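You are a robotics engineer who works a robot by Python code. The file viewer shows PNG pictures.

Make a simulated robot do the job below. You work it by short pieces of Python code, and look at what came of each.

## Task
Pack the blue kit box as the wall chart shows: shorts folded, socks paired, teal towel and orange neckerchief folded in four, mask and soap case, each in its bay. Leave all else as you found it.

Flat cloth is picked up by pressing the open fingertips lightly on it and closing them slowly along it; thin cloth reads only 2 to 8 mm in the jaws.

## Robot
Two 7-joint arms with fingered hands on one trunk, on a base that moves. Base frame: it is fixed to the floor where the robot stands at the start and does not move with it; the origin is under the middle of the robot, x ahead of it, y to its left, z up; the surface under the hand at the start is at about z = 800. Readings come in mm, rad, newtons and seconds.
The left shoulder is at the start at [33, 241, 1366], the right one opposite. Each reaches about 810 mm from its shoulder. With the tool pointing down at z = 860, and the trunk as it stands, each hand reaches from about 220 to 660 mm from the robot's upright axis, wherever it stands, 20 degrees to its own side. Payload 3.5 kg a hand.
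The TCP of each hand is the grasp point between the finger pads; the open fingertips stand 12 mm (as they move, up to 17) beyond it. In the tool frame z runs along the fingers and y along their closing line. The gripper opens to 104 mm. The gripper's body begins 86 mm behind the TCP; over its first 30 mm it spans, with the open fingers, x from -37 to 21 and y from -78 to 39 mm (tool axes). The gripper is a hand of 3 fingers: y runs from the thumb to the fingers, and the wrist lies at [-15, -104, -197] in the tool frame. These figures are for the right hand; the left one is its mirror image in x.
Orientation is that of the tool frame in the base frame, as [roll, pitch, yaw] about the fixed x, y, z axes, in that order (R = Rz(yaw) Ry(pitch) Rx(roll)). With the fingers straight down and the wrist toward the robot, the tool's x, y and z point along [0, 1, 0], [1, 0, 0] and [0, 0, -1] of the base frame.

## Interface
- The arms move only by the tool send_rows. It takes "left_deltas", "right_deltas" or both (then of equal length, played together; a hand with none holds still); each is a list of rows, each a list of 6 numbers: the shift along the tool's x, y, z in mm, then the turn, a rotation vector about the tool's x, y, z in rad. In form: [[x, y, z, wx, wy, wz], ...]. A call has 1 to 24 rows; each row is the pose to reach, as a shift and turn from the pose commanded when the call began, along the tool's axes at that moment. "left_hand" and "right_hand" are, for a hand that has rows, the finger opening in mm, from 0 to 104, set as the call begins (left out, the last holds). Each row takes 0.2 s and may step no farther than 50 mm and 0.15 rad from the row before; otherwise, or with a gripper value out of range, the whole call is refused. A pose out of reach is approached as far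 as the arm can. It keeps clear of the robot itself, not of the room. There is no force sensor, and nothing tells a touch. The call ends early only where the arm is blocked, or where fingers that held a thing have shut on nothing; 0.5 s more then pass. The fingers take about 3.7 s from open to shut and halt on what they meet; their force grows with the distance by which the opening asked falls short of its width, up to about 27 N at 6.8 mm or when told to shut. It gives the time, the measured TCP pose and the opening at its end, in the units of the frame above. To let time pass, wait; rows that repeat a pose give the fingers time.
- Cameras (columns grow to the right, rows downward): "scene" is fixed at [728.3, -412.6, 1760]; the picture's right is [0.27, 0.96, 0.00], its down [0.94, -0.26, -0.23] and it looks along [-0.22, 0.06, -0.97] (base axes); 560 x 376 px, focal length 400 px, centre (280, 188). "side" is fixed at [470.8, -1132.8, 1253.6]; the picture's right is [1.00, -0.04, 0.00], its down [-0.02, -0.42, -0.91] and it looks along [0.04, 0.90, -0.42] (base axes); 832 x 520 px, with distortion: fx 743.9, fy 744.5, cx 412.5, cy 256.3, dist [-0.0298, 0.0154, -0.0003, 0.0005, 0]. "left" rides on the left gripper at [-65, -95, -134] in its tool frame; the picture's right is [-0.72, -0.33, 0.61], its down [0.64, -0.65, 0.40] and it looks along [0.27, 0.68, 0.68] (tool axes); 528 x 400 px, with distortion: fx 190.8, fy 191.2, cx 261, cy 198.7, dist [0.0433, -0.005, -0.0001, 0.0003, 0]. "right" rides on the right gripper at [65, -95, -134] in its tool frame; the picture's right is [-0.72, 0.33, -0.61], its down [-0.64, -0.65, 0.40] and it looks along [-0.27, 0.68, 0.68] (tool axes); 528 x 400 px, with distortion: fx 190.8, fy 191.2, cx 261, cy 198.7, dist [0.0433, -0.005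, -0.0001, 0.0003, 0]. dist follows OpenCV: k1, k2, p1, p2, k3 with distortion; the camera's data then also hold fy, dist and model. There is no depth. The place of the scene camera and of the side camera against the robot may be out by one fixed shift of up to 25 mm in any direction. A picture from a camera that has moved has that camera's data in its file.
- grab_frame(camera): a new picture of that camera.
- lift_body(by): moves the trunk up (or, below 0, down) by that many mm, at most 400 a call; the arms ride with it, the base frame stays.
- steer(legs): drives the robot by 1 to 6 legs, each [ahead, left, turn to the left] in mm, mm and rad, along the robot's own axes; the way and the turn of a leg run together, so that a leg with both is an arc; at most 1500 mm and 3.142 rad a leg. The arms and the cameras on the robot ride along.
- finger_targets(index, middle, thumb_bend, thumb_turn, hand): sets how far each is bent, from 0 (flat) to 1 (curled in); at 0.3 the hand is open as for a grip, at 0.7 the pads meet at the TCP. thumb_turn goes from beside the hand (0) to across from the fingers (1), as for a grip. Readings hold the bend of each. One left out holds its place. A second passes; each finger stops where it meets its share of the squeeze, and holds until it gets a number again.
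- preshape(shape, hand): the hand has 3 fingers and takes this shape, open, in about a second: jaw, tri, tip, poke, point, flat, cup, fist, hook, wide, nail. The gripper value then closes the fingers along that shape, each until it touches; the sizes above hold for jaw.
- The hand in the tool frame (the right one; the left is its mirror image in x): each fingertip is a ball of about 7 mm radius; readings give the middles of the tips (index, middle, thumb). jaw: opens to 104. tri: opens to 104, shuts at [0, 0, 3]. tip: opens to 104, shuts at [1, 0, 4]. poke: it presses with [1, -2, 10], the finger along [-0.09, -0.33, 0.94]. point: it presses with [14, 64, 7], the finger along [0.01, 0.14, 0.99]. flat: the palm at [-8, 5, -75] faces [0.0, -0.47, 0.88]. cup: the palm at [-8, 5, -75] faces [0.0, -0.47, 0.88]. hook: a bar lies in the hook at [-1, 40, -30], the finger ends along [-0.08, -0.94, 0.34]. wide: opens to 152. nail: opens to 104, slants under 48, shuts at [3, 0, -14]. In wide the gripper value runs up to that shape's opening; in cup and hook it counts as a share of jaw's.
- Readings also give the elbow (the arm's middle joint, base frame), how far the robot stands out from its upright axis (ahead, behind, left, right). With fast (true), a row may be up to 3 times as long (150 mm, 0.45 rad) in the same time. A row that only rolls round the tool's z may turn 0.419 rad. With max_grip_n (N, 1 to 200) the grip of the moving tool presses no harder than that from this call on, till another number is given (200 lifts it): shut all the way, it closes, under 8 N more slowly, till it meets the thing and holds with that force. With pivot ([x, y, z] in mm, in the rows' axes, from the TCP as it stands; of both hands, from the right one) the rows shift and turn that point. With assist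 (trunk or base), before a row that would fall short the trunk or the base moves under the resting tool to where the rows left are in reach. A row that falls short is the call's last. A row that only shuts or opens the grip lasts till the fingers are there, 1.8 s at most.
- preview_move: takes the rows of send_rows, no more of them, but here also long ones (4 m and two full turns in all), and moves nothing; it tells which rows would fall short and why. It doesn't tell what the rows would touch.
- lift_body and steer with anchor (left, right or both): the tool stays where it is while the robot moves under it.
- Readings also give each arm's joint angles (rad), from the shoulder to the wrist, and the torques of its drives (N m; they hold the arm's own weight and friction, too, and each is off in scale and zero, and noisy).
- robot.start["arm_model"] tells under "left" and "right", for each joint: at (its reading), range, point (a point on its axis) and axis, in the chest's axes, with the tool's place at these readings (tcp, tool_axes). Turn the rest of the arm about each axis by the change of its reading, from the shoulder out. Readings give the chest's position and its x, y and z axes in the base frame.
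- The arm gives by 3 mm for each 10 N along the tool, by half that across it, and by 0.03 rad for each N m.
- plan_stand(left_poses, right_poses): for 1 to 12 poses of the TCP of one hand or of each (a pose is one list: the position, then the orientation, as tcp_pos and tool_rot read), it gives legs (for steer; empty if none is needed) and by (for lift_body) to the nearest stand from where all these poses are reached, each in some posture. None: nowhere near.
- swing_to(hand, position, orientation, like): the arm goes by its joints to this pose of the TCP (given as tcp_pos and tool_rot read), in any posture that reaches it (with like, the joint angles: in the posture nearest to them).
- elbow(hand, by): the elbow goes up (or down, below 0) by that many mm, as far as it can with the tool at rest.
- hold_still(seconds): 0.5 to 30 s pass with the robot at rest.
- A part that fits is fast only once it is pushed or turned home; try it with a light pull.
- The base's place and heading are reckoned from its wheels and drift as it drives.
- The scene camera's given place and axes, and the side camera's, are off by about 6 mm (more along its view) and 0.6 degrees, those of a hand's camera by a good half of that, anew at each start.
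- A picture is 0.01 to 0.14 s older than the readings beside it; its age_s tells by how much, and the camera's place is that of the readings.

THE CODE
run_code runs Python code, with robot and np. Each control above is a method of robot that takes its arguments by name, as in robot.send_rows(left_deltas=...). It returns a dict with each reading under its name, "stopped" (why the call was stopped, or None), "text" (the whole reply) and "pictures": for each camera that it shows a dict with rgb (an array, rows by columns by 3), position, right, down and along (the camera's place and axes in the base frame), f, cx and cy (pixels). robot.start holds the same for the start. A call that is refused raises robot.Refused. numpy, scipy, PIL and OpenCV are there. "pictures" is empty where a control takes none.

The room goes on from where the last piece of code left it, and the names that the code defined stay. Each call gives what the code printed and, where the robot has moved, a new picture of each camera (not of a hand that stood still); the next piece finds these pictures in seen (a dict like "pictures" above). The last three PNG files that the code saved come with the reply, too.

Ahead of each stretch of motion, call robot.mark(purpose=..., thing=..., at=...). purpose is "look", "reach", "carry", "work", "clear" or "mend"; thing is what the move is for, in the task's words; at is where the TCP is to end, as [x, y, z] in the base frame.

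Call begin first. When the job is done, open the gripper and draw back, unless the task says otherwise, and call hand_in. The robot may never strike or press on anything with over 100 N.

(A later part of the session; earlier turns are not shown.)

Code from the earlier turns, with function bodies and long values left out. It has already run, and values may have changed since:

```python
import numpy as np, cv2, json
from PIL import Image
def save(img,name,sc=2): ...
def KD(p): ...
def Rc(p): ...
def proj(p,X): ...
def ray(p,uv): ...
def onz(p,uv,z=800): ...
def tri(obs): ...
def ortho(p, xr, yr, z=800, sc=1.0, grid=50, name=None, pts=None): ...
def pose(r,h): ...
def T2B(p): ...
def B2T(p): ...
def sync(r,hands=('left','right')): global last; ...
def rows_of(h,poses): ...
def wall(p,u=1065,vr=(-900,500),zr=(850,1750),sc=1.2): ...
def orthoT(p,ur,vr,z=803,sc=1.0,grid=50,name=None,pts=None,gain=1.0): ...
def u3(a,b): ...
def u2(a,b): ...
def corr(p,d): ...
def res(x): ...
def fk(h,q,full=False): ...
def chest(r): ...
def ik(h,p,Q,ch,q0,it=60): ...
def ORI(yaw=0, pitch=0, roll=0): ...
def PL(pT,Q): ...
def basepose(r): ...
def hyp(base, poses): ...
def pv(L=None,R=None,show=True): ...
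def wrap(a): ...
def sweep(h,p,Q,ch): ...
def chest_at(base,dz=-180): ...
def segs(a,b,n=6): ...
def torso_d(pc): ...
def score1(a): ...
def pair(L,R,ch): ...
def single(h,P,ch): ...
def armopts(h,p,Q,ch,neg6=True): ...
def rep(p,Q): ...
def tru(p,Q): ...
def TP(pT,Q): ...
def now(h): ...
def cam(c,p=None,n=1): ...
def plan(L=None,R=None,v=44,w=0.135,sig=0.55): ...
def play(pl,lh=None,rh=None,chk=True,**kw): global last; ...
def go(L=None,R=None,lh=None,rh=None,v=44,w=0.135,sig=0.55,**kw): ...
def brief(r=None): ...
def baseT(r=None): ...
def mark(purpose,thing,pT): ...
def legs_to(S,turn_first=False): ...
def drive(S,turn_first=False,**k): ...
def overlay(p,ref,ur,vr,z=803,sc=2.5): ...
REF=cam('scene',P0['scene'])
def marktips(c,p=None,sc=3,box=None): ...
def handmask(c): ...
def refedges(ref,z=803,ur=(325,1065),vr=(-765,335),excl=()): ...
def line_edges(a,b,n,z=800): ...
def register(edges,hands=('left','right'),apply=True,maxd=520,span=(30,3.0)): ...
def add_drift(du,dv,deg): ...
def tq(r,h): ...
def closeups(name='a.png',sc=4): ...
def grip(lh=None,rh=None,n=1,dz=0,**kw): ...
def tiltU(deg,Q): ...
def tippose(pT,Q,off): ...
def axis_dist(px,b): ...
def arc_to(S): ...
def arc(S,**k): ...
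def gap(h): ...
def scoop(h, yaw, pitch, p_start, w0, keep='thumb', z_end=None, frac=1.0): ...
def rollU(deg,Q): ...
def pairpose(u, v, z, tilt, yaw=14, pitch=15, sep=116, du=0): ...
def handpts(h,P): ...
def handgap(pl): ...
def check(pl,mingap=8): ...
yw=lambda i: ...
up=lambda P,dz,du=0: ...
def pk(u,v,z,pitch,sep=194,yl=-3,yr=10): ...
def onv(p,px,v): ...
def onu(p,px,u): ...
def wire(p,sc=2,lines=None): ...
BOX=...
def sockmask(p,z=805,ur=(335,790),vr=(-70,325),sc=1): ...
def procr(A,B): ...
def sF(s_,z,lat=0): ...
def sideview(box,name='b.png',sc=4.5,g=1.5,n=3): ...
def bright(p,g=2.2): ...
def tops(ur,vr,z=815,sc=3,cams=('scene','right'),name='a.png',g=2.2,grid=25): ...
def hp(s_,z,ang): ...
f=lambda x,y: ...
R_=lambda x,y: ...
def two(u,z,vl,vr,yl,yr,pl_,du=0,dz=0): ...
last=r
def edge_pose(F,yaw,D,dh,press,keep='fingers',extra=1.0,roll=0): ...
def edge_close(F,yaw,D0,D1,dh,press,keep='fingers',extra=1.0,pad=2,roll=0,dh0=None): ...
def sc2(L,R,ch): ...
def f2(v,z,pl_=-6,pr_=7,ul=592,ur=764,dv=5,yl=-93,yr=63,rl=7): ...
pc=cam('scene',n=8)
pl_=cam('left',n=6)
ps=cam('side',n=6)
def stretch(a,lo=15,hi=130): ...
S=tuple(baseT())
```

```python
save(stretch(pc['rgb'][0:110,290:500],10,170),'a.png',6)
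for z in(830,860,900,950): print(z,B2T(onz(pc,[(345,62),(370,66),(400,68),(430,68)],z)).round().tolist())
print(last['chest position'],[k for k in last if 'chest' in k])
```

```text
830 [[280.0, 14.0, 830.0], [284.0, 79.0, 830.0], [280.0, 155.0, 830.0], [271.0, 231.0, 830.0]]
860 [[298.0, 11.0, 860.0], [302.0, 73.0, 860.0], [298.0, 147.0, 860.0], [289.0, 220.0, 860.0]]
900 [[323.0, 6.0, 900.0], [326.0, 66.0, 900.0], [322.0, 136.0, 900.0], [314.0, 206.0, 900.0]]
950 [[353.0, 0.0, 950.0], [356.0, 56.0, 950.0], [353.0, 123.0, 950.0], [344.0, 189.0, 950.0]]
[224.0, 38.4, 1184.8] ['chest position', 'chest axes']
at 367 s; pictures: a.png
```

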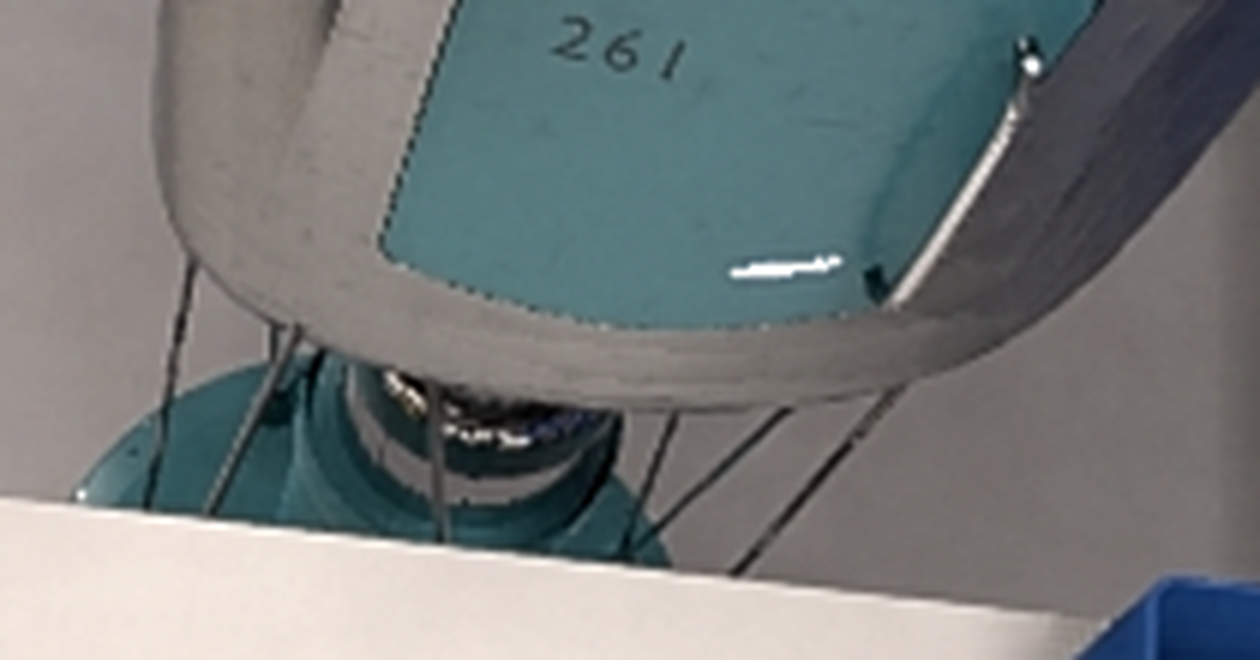

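```python
mark('mend','teal towel',[925,536,826])
r=robot.lift_body(by=-60); sync(r); brief()
Ws=[TP([785,534,850],ORI(4,8)),TP([800,537,830],ORI(6,15)),TP([860,537,829],ORI(8,24)),TP([924,535,826],ORI(10,30))]
pl=plan(Ws,v=[22,16,18,16]); print(check(pl))
play(pl,lh=0); brief()
tops((660,1000),(320,640),z=820,sc=2.2,cams=('scene','left'),name='d.png',g=1.8,grid=50)
```

```text
t 368.6 stopped None
  left T [769.1 519.8 892.5] w 21.8 err [0. 0. 0.] 0.0 tipz [879.4 879.8 883.8] q [ 1.11  0.83 -0.53  1.4   0.89 -1.41  0.22] elbow [ 421.  572. 1007.]
  right T [749.6 -30.3 877. ] w 19.5 err [0. 0. 0.] 0.0 tipz [868.6 868.  863.9] q [ 1.06  0.6  -0.82  1.83  0.61 -1.3   0.6 ] elbow [ 446. -274.  965.]
  base [144.8 119.7  -0. ] chest z 1124.5
True
t 371.7 stopped None
  left T [924.2 535.  825.5] w 0.0 err [ 0.2  0.  -0.5] 0.005 tipz [815.1 816.5 818.2] q [ 1.06  0.5  -0.48  0.84  0.35 -0.44  0.36] elbow [457. 494. 963.]
  right T [749.7 -30.1 875.6] w 19.5 err [ 0.   0.2 -1.4] 0.003 tipz [867.1 866.6 862.6] q [ 1.06  0.6  -0.83  1.83  0.61 -1.3   0.6 ] elbow [ 446. -274.  965.]
  base [144.8 119.7  -0. ] chest z 1124.5
at 372 s; pictures: scene, right, left, side, d.png
```

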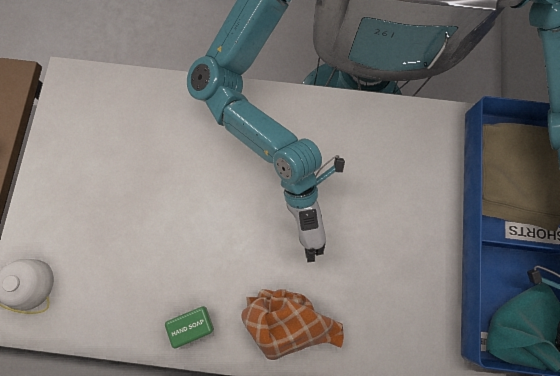

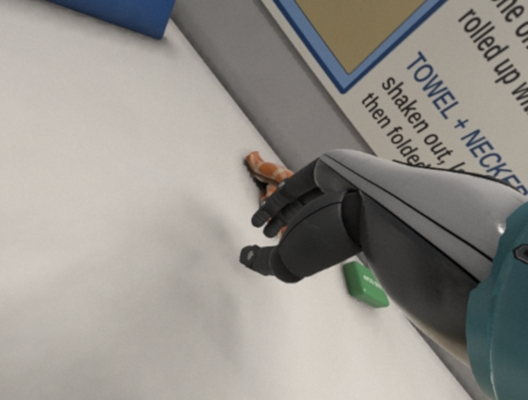

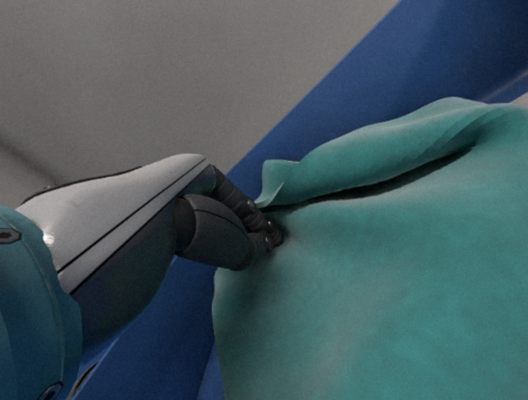

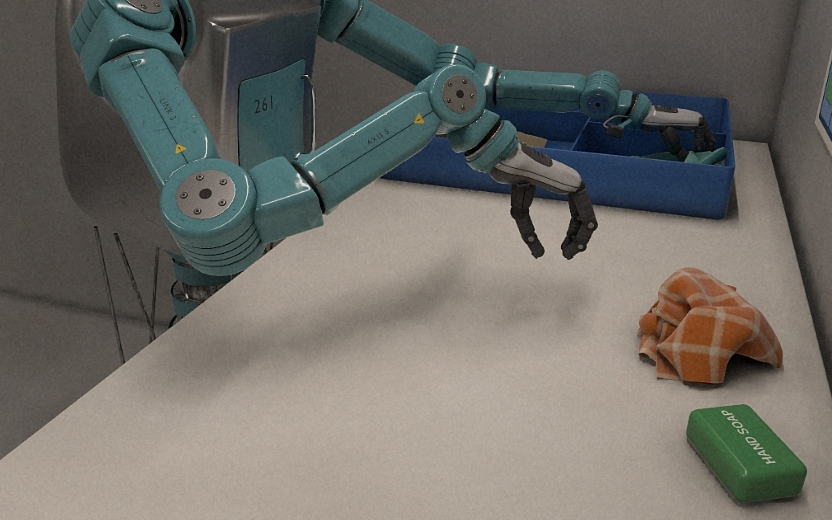

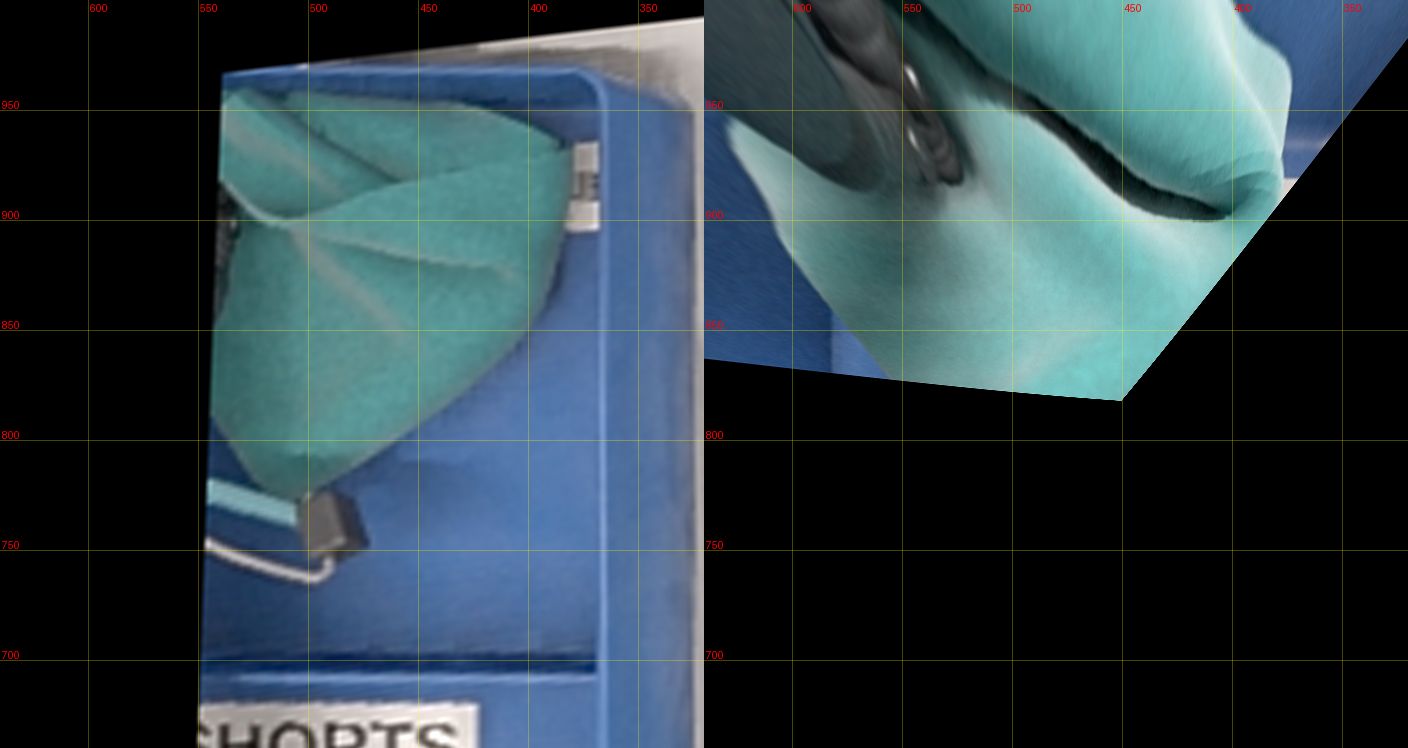

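```python
mark('mend','teal towel',[780,510,905])
go(L=[TP([918,535,868],ORI(10,26)),TP([850,525,900],ORI(4,14)),TP([785,512,905],ORI(0,6))],v=[18,30,30],lh=0); brief()
tops((660,1000),(320,640),z=820,sc=2.2,cams=('scene','left'),name='d.png',g=1.8,grid=50)
save(stretch(cam('left',n=4)['rgb'][80:330,180:460],15,140),'b.png',4)
```

```text
t 374.1 stopped None
  left T [785.4 512.3 903.2] w 0.0 err [ 0.4  0.3 -1.8] 0.003 tipz [892.8 892.4 896. ] q [ 1.    0.86 -0.47  1.54  0.83 -1.24  0.29] elbow [402. 581. 995.]
  right T [750.  -30.1 875.4] w 19.5 err [ 0.3  0.2 -1.6] 0.003 tipz [866.9 866.4 862.4] q [ 1.06  0.6  -0.83  1.83  0.61 -1.3   0.6 ] elbow [ 446. -274.  966.]
  base [144.8 119.7  -0. ] chest z 1124.8
at 374 s; pictures: scene, left, side, d.png, b.png
```

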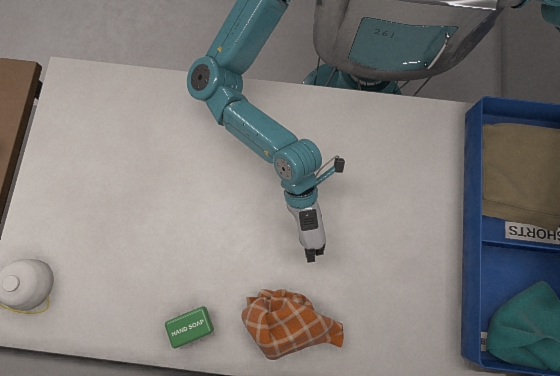

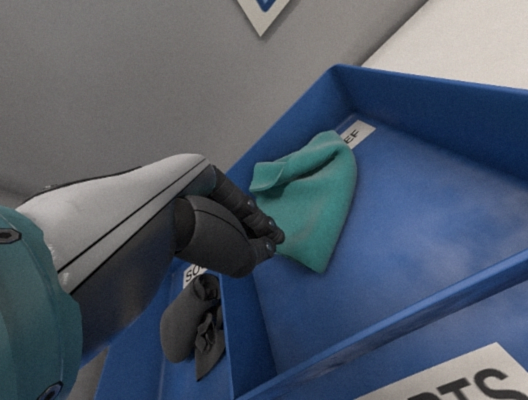

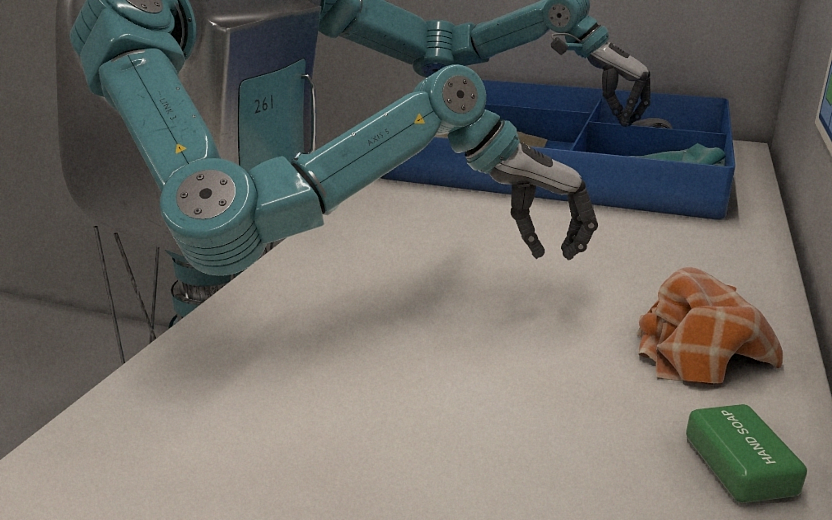

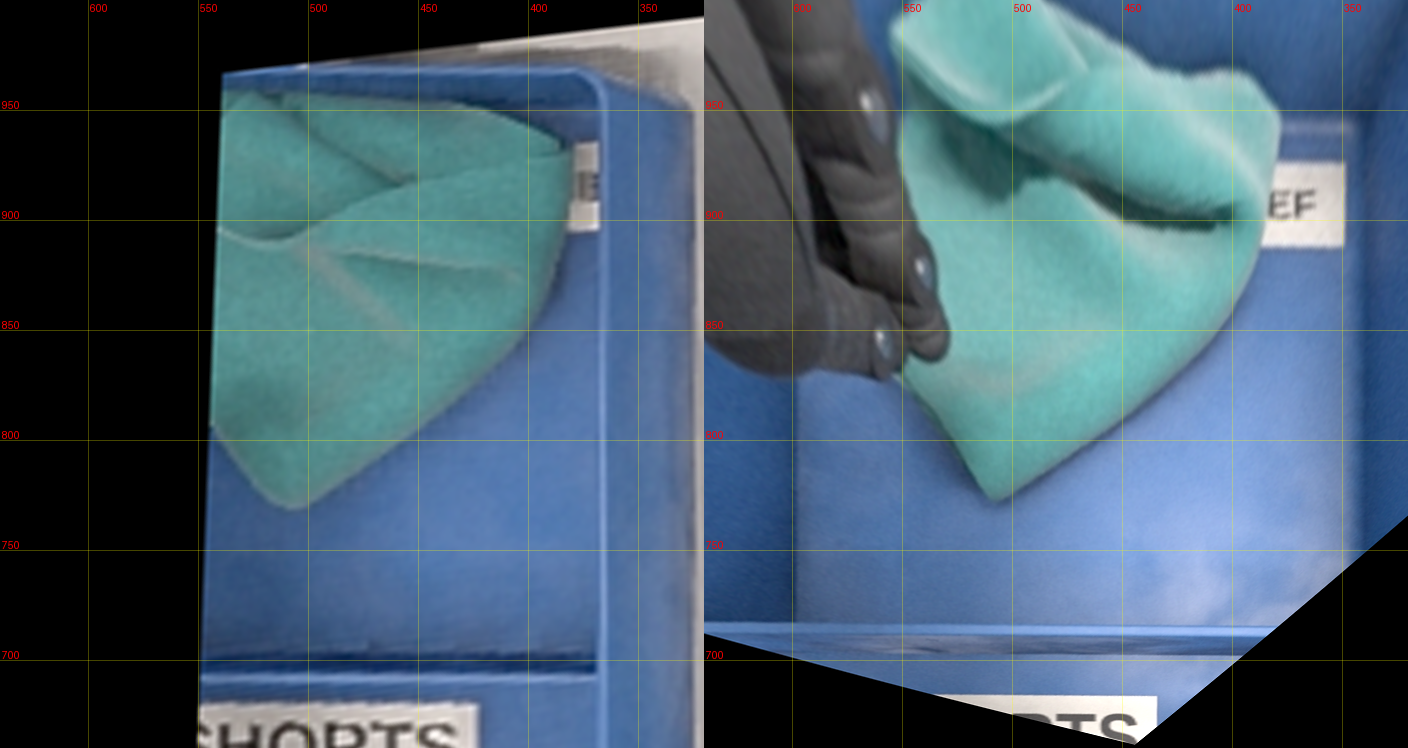

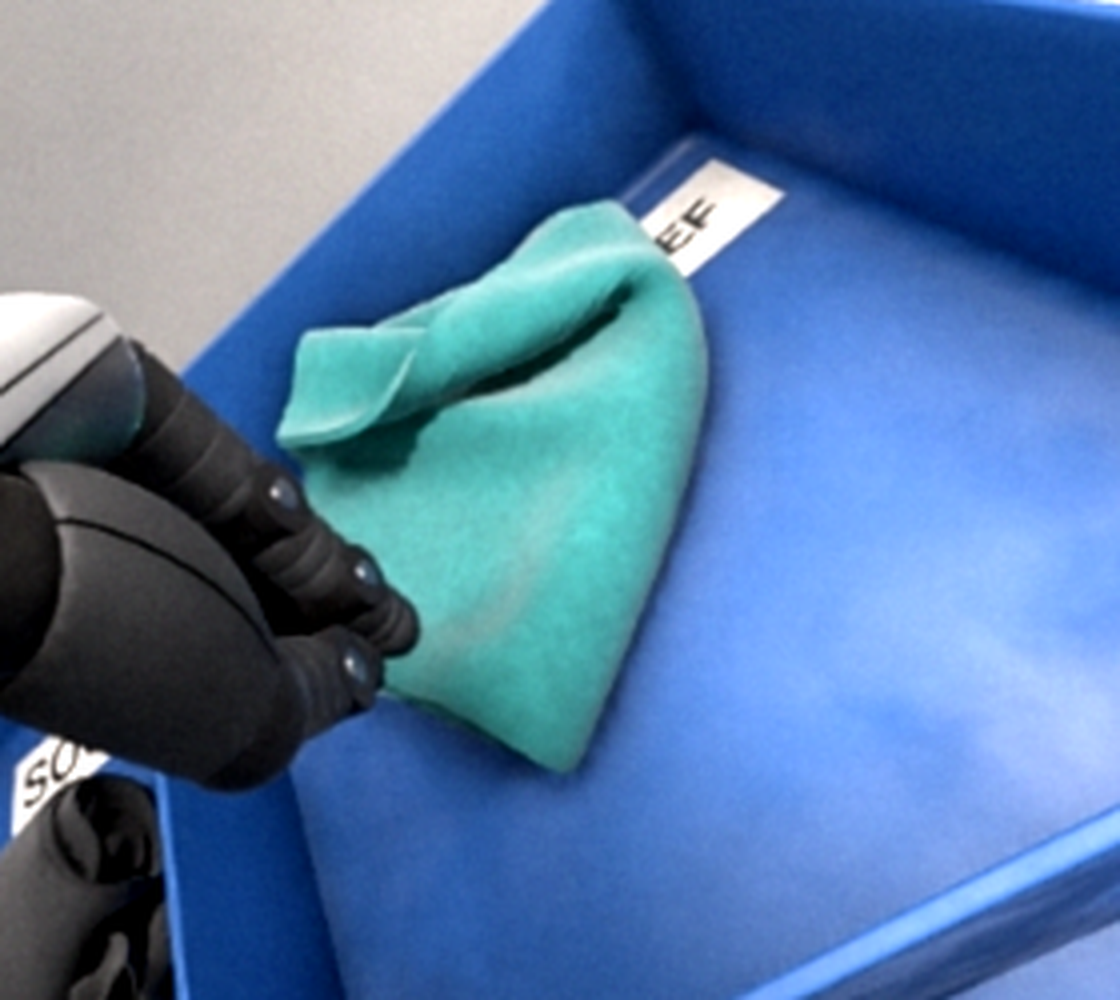

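```python
yT=-52; FT=np.array([813.,499.,823.]); t0=edge_pose(FT,yT,58,10,3.6)
pl=plan([TP([792,518,880],ORI(-35,9)),up(t0,30),t0],v=[30,22,13],sig=0.45); print(check(pl))
mark('mend','teal towel',[795,522,819])
play(pl,lh=44); brief()
save(stretch(cam('left',n=2)['rgb'][130:350,170:410],15,140),'a.png',3.5)
play({'left':edge_close(FT,yT,58,25,8,3.8,dh0=10)},lh=0); brief(); print(gap('left'))
save(stretch(cam('left',n=2)['rgb'][130:350,170:410],15,140),'b.png',3.5)
```

```text
True
t 376.6 stopped None
  left T [796.3 521.8 822.2] w 43.2 err [ 1.3 -0.2  4.6] 0.008 tipz [816.3 816.5 806.6] q [ 1.26  0.63 -0.43  0.51  1.5  -1.33 -1.38] elbow [ 467.  528. 1021.]
  right T [749.3 -30.3 875.8] w 19.5 err [-0.3 -0.  -1.2] 0.002 tipz [867.3 866.8 862.7] q [ 1.06  0.6  -0.83  1.83  0.61 -1.3   0.6 ] elbow [ 446. -274.  966.]
  base [144.8 119.7  -0. ] chest z 1125.1
t 378.7 stopped None
  left T [806.5 508.7 821.7] w 8.3 err [ 1.5 -0.6  3.1] 0.008 tipz [815.5 815.1 809.5] q [ 1.28  0.59 -0.34  0.36  1.58 -1.32 -1.54] elbow [ 475.  520. 1023.]
  right T [749.4 -30.6 875.7] w 19.5 err [-0.2 -0.3 -1.3] 0.002 tipz [867.2 866.7 862.7] q [ 1.06  0.6  -0.83  1.83  0.61 -1.3   0.6 ] elbow [ 446. -274.  966.]
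  base [144.8 119.7  -0. ] chest z 1124.9
[ 8.2  7.6 20.5 19.8]
at 379 s; pictures: scene, left, side, a.png, b.png
```

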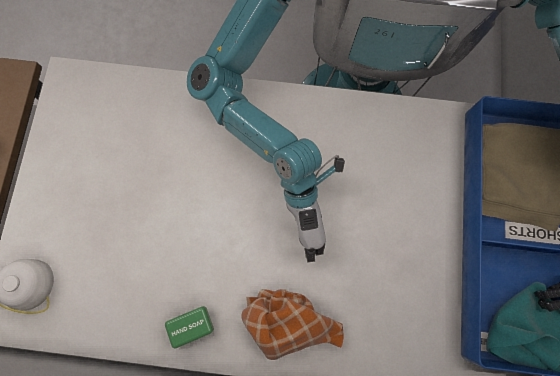

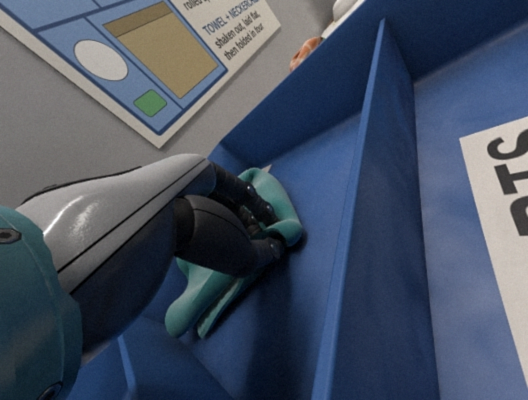

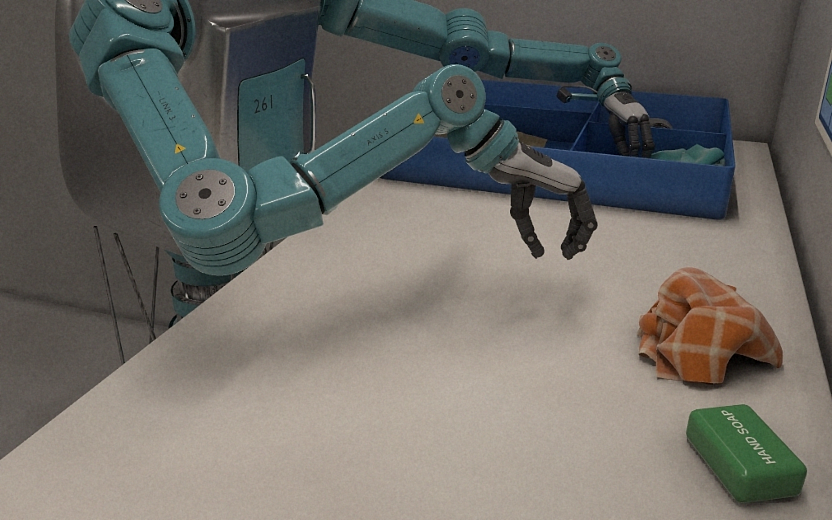

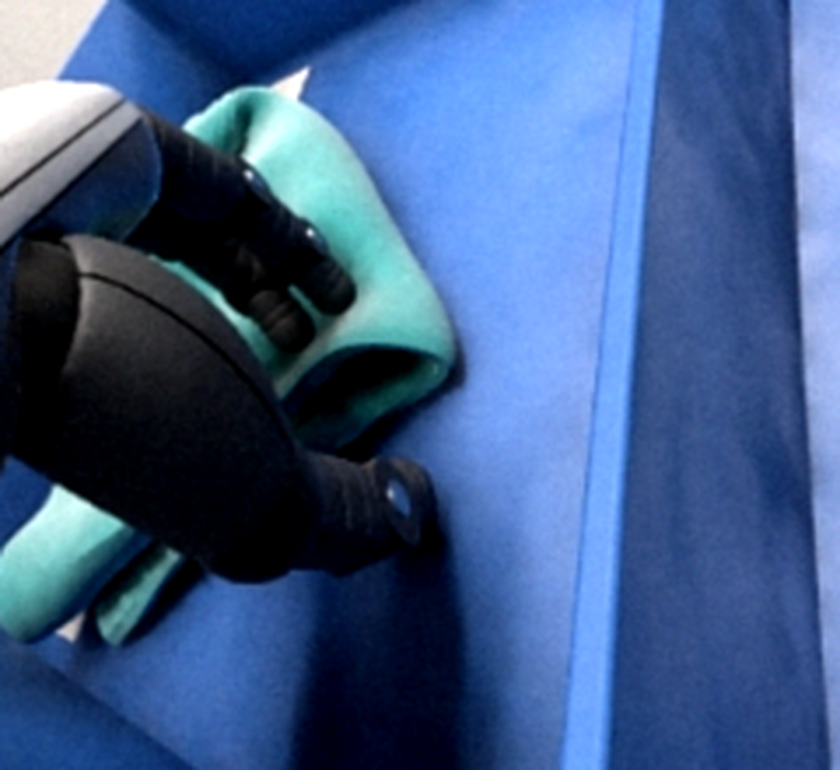

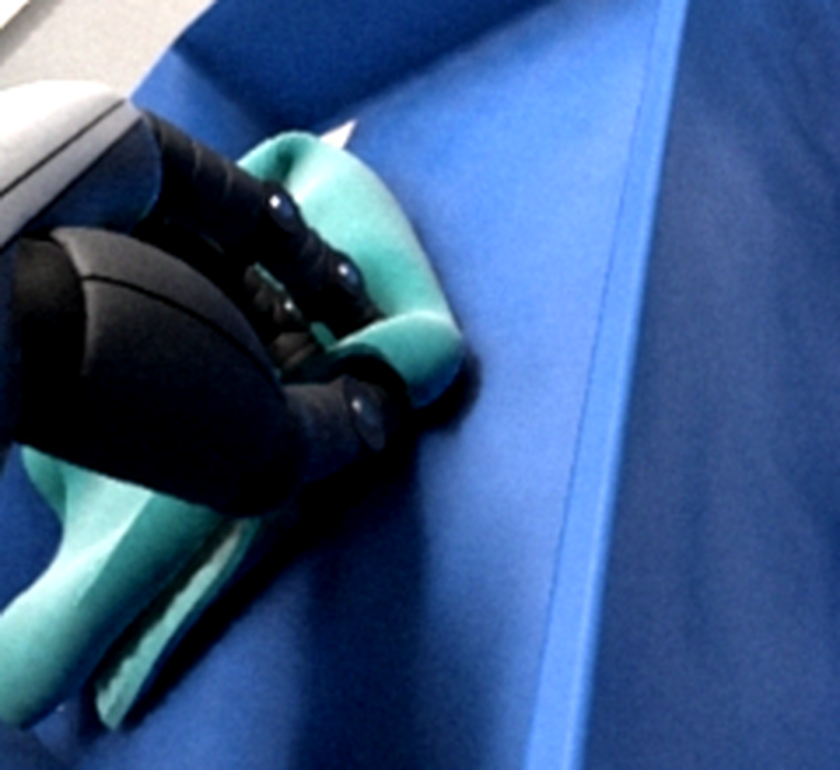

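```python
mark('mend','teal towel',[760,200,1160])
r=robot.lift_body(by=120); sync(r); brief()
go(L=[TP([830,490,1050],ORI(-50,20)),TP([820,450,1165],ORI(-52,24)),TP([780,200,1165],ORI(-56,24))],v=[28,30,30]); brief(); print(gap('left'))
sideview((520,0,780,260),'e.png',4,1.8,n=1)
```

```text
t 379.9 stopped None
  left T [806.6 508.9 824.8] w 4.8 err [0. 0. 0.] 0.0 tipz [817.2 816.5 811.4] q [ 1.33  0.58 -0.44  0.28  1.66 -1.31 -1.58] elbow [ 480.  515. 1039.]
  right T [749.6 -29.7 881.2] w 19.5 err [0. 0. 0.] 0.0 tipz [872.7 872.2 868.2] q [ 1.06  0.59 -0.82  1.82  0.61 -1.3   0.6 ] elbow [ 446. -272.  970.]
  base [144.8 119.7  -0. ] chest z 1130.1
t 384.8 stopped None
  left T [ 779.9  200.3 1162.8] w 4.5 err [-0.1  0.3 -2.2] 0.003 tipz [1156.7 1155.4 1150.3] q [ 1.61  0.37 -0.58  1.33  1.35 -1.37 -0.22] elbow [ 521.  455. 1105.]
  right T [749.9 -29.4 881. ] w 19.5 err [ 0.3  0.2 -0.2] 0.0 tipz [872.5 872.  868. ] q [ 1.05  0.59 -0.82  1.82  0.61 -1.3   0.6 ] elbow [ 445. -272.  971.]
  base [144.9 119.7  -0. ] chest z 1131.2
[ 7.4  9.5 19.9 19.7]
at 386 s; pictures: scene, right, left, side, e.png
```

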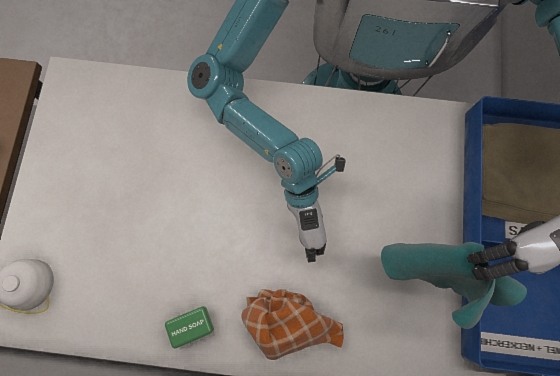

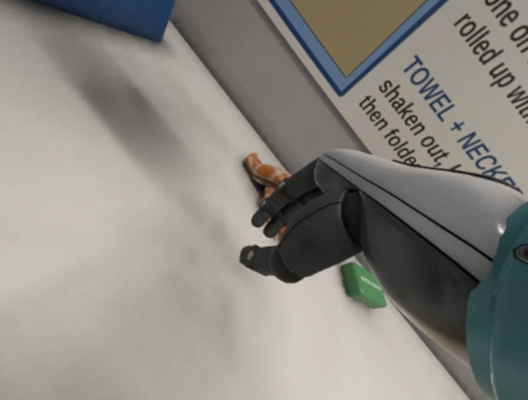

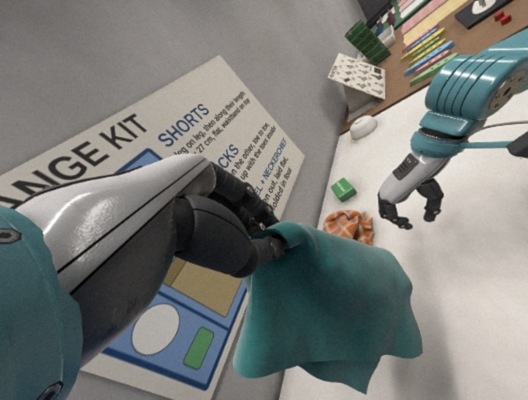

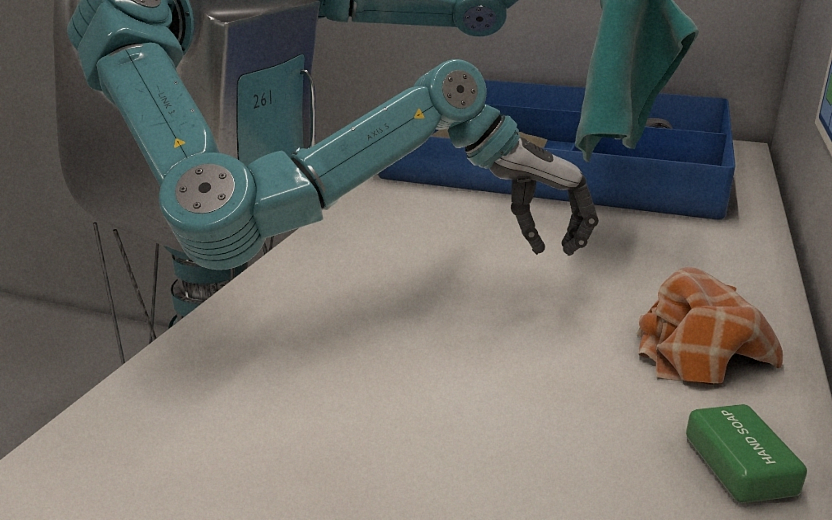

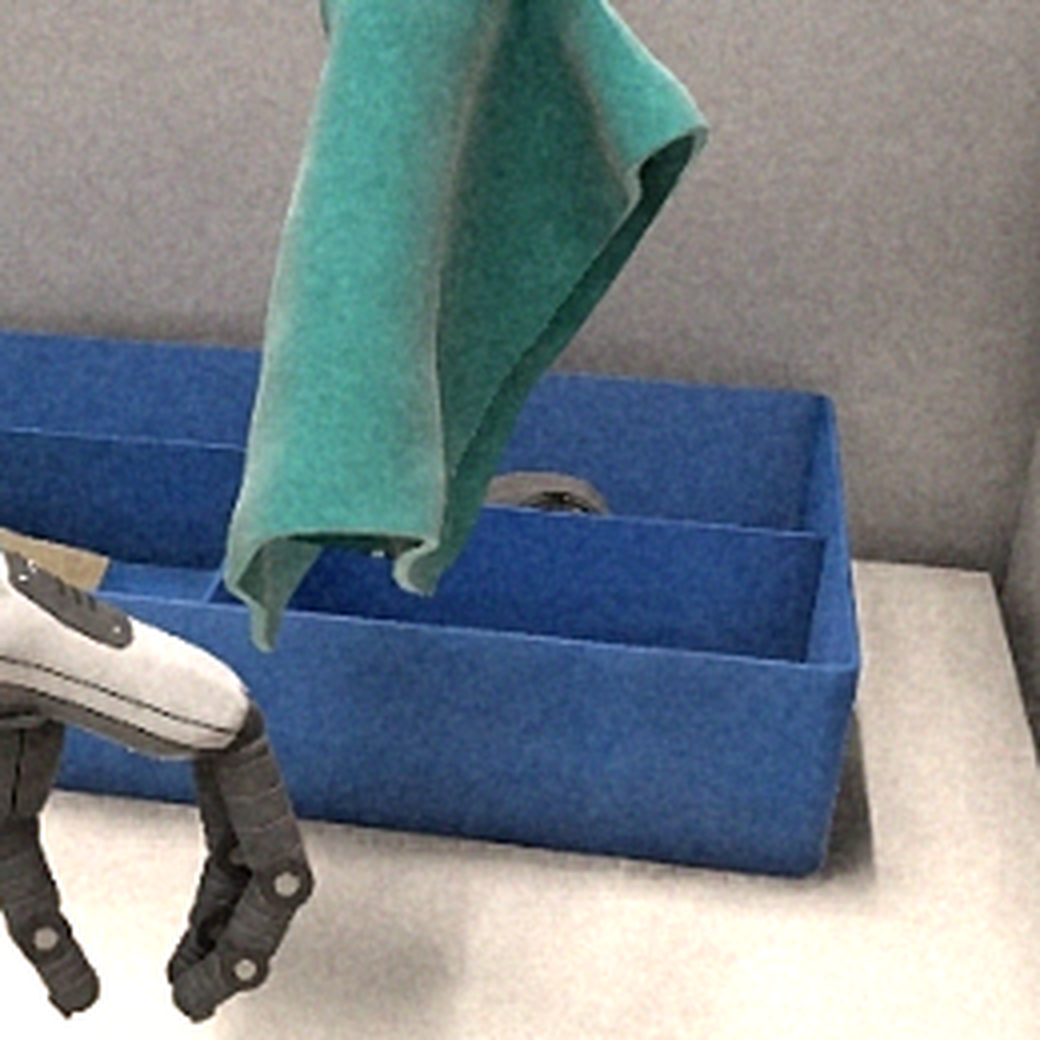

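```python
for dz in(-236,-182,-150):
  for S_ in[(132,315,8),(140,330,4),(125,300,12)]:
    ch=chest_at(S_,dz)
    print(dz,S_,[sc2(*two(u,z,563,388,-10,14,p),ch) for u,z,p in[(730,1200,25),(740,1100,15),(945,965,42),(850,920,15),(770,835,-10)]])
for dz in(-236,-182,-150):
    ch=chest_at(tuple(baseT()),dz)
    print(dz,single('left',TP([575,230,822],ORI(-64,5)),ch),sc2(*two(712,815,205,30,-14,14,-6),ch),sc2(*two(640,1200,205,30,-14,14,25),ch))
```

```text
-236 (132, 315, 8) [(57, 150, 101, 57), (50, 149, 104, 50), (51, 51, 77, 65), (50, 128, 96, 50), (27, 124, 86, 27)]
-236 (140, 330, 4) [(57, 141, 96, 57), (50, 142, 99, 50), (64, 128, 64, 65), (50, 140, 89, 50), (27, 136, 79, 27)]
-236 (125, 300, 12) [(57, 142, 105, 57), (50, 141, 109, 50), (True, False), (50, 106, 103, 50), (27, 92, 94, 27)]
-182 (132, 315, 8) [(57, 150, 106, 57), (50, 151, 107, 50), (True, False), (50, 122, 90, 50), (27, 100, 68, 27)]
-182 (140, 330, 4) [(57, 127, 101, 57), (50, 138, 102, 50), (0, 61, 0, 65), (50, 135, 83, 50), (27, 130, 59, 27)]
-182 (125, 300, 12) [(57, 146, 110, 57), (50, 142, 112, 50), (True, False), (50, 51, 97, 50), (27, 27, 79, 27)]
-150 (132, 315, 8) [(57, 146, 108, 57), (50, 151, 108, 50), (True, True), (50, 86, 83, 50), (24, 54, 24, 27)]
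-150 (140, 330, 4) [(57, 122, 103, 57), (50, 140, 103, 50), (False, True), (50, 131, 73, 50), (15, 124, 15, 27)]
-150 (125, 300, 12) [(57, 147, 112, 57), (50, 143, 113, 50), (True, True), (12, 12, 91, 50), (True, False)]
-236 (71, array([ 0.79,  0.85, -0.86,  2.16,  1.1 , -1.06, -0.1 ])) (38, 131, 129, 38) (68, 74, 76, 68)
-182 (99, array([ 0.61,  0.76, -0.8 ,  2.02,  1.04, -1.02, -0.26])) (38, 126, 124, 38) (56, 56, 58, 68)
-150 (119, array([ 0.56,  0.73, -0.83,  1.92,  1.03, -0.95, -0.33])) (38, 122, 120, 38) (49, 49, 51, 68)
at 386 s; pictures: none, as the robot has not moved
```

```python
dd=np.array([np.cos(np.radians(-64)),np.sin(np.radians(-64))]); E=np.array([575.,228.])
g=lambda s_,z,p:TP(np.r_[E+dd*s_,z],ORI(-64,p))
Ls=[TP([750,60,1130],ORI(-62,26)),g(318,1062,30),g(290,1025,30),g(225,975,26),g(120,895,20),g(40,843,14),g(0,826,12)]
Rs=[TP([705,-200,890],ORI(16,6)),TP([690,-290,895],ORI(16,4)),TP([690,-290,895],ORI(16,4)),TP([692,-260,895],ORI(16,2)),TP([698,-190,890],ORI(15,0)),TP([704,-120,885],ORI(14,-2)),TP([706,-95,882],ORI(14,-3))]
pl=plan(Ls,Rs,v=[34,30,20,26,28,24,14]); print(handgap(pl).round())
mark('mend','teal towel',[575,228,826])
play(pl); brief(); print(gap('left'))
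tops((500,820),(-60,300),z=812,sc=2.0,cams=('scene','right'),name='d.png',g=1.6,grid=25)
sideview((380,150,640,330),'e.png',5,1.8,n=2)
```

```text
[247. 247. 246. 247. 247. 246. 236. 224. 212. 201. 196. 201. 209. 217. 226. 232. 233. 231. 230. 231. 232. 230. 229. 229. 230. 233. 237. 241. 242.]
t 394.0 stopped None
  left T [575.  227.  825.1] w 3.8 err [-0.  -1.  -0.9] 0.007 tipz [817.6 815.4 813.7] q [ 0.72  0.89 -0.82  2.18  1.12 -0.9  -0.15] elbow [354. 582. 959.]
  right T [706.6 -95.8 882.5] w 19.5 err [ 0.6 -0.8  0.5] 0.003 tipz [870.9 870.3 872.9] q [ 1.07  0.76 -0.78  1.89  0.83 -1.45  0.56] elbow [ 426. -313.  992.]
  base [144.8 119.7  -0. ] chest z 1130.6
[ 5.1  8.4 17.8 18.9]
at 394 s; pictures: scene, right, left, side, d.png, e.png
```

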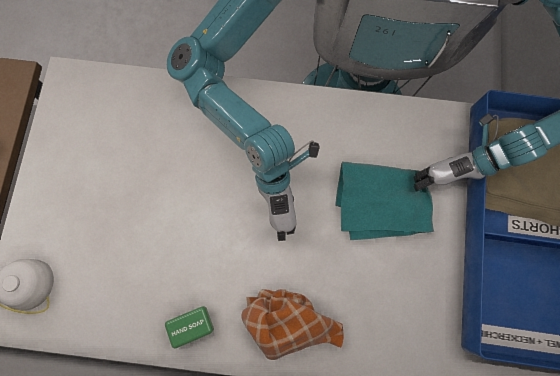

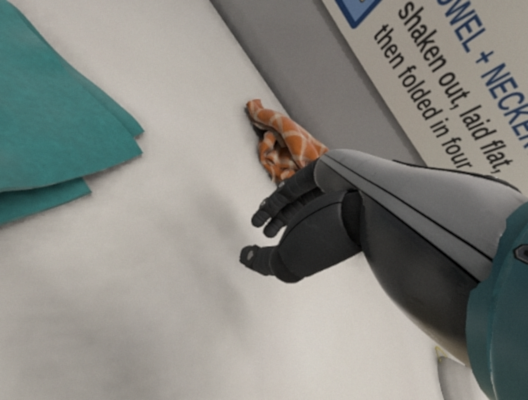

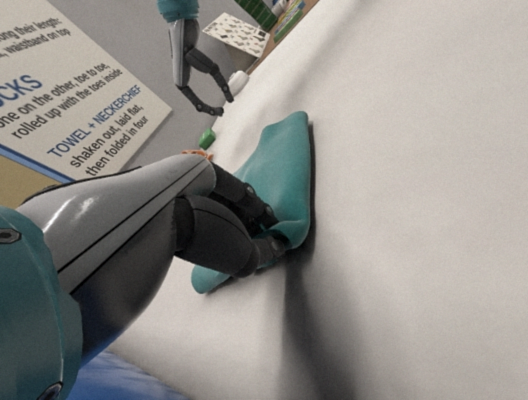

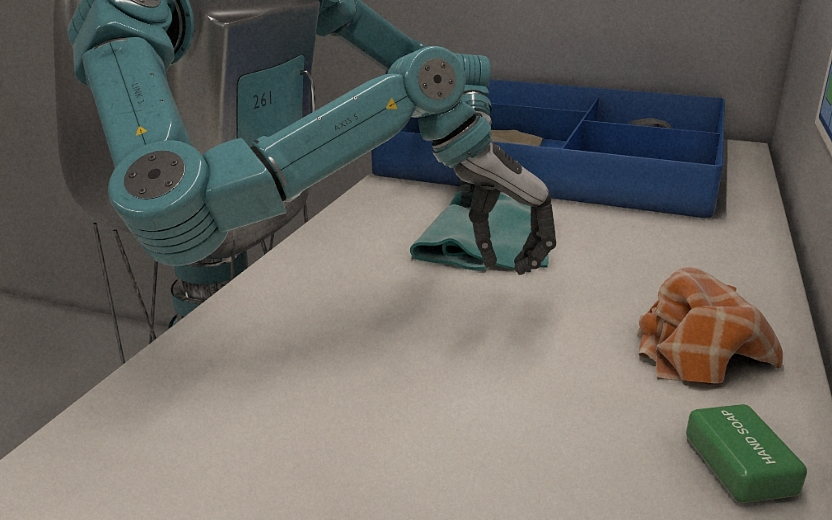

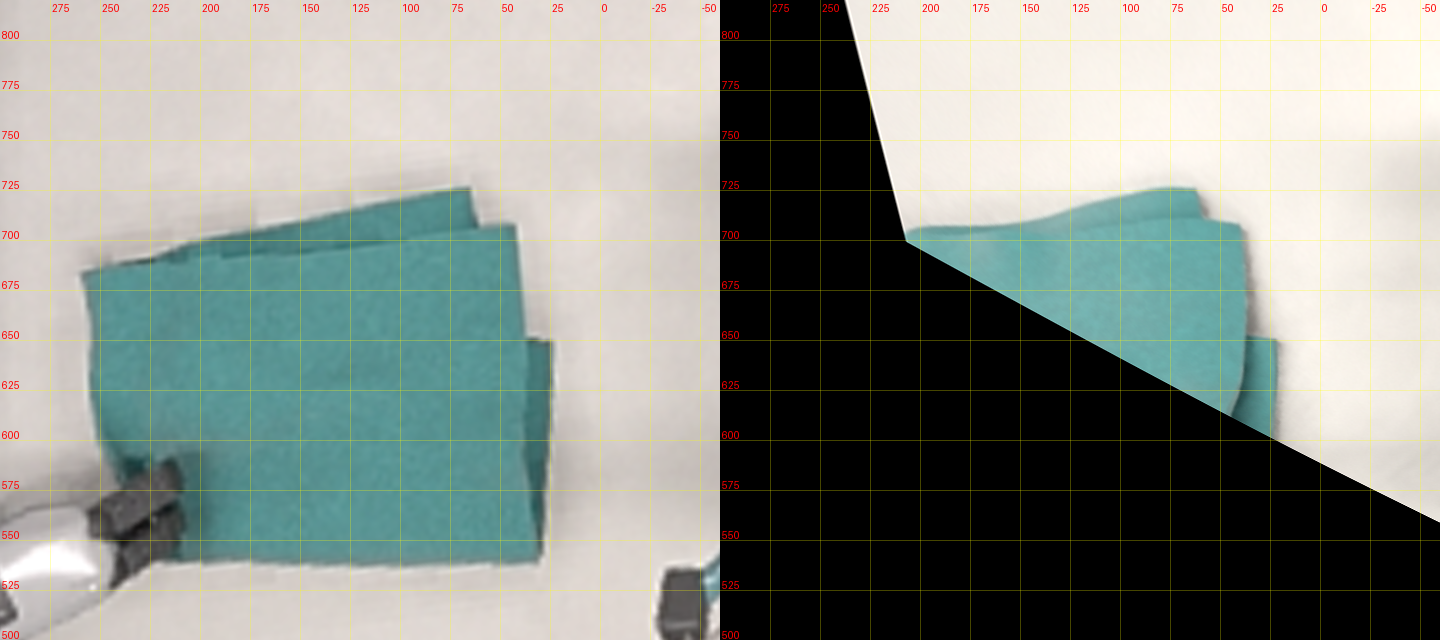

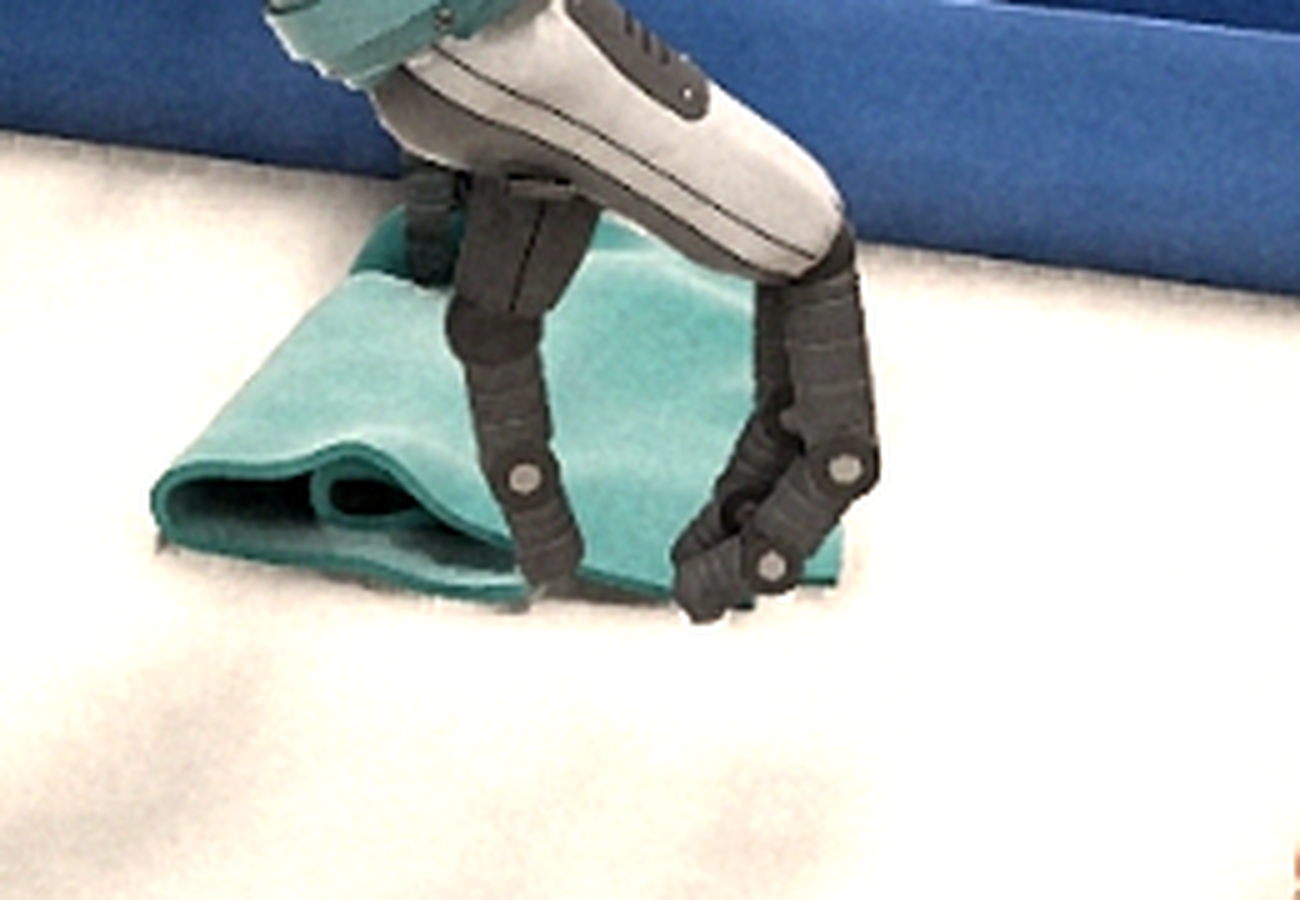

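```python
pc=cam('scene',n=5); ps=cam('side',n=5)
a=overlay(bright(pc,1.8),REF,(330,1000),(300,560),887,1.5); 
Image.fromarray(a).save('a.png')
Image.fromarray(wire(ps,2)[100:500,700:1560]).save('b.png')
print(last['left_torques'] if 'left_torques' in last else [k for k in last if 'torq' in k],[last[k] for k in last if 'torq' in k]); print(BOX)
```

```text
['left_joint torques', 'right_joint torques'] [[7.56, 5.11, 3.89, 3.03, 0.06, -0.11, -0.06], [7.79, 3.47, 6.29, 1.97, -0.23, 0.41, 0.01]]
[((366, 337, 887), (957, 337, 887)), ((366, 825, 887), (957, 825, 887)), ((366, 337, 887), (366, 825, 887)), ((957, 337, 887), (957, 825, 887)), ((700, 337, 868), (700, 825, 868)), ((368, 680, 868), (700, 680, 868)), ((700, 610, 868), (955, 610, 868)), ((368, 680, 803), (700, 680, 803)), ((700, 340, 803), (700, 680, 803))]
at 394 s; pictures: a.png, b.png
```

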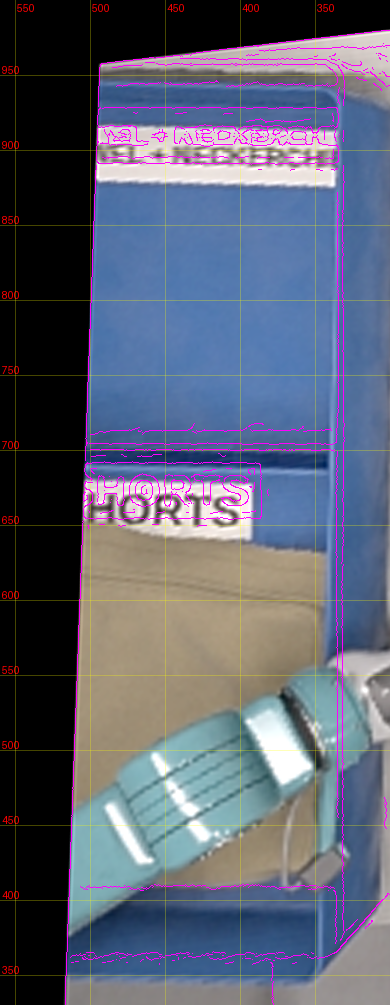

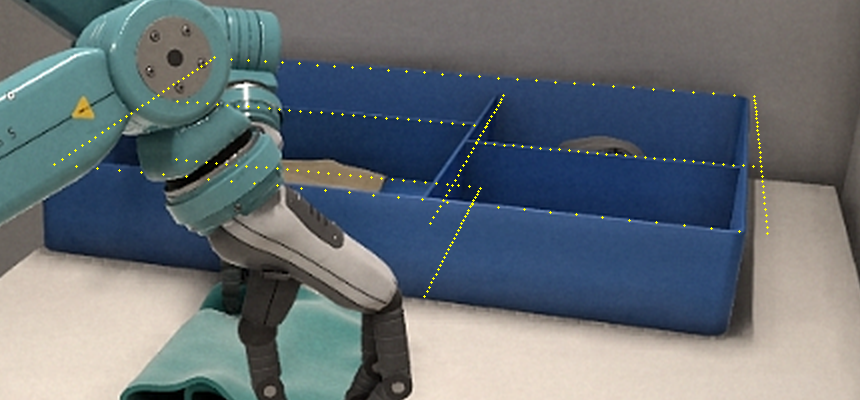

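```python
grip(lh=24,n=3,dz=2)
mark('clear','teal towel',[575,227,900])
r=robot.lift_body(by=70); print(r['stopped']); sync(r); brief()
tops((500,820),(-30,330),z=810,sc=2.0,cams=('scene','left'),name='d.png',g=1.6,grid=25)
sideview((380,150,640,330),'e.png',5,1.8,n=3)
```

```text
None
t 396.5 stopped None
  left T [575.  227.7 894.9] w 23.7 err [0. 0. 0.] 0.0 tipz [887.6 888.5 880.8] q [ 0.69  0.84 -0.81  2.09  1.17 -0.93 -0.22] elbow [ 343.  572. 1026.]
  right T [706.9 -95.2 951.2] w 19.5 err [0. 0. 0.] 0.0 tipz [939.6 938.9 941.7] q [ 0.95  0.63 -0.64  1.78  0.75 -1.5   0.43] elbow [ 412. -284. 1041.]
  base [144.9 119.7  -0. ] chest z 1201.0
at 396 s; pictures: scene, right, left, side, d.png, e.png
```

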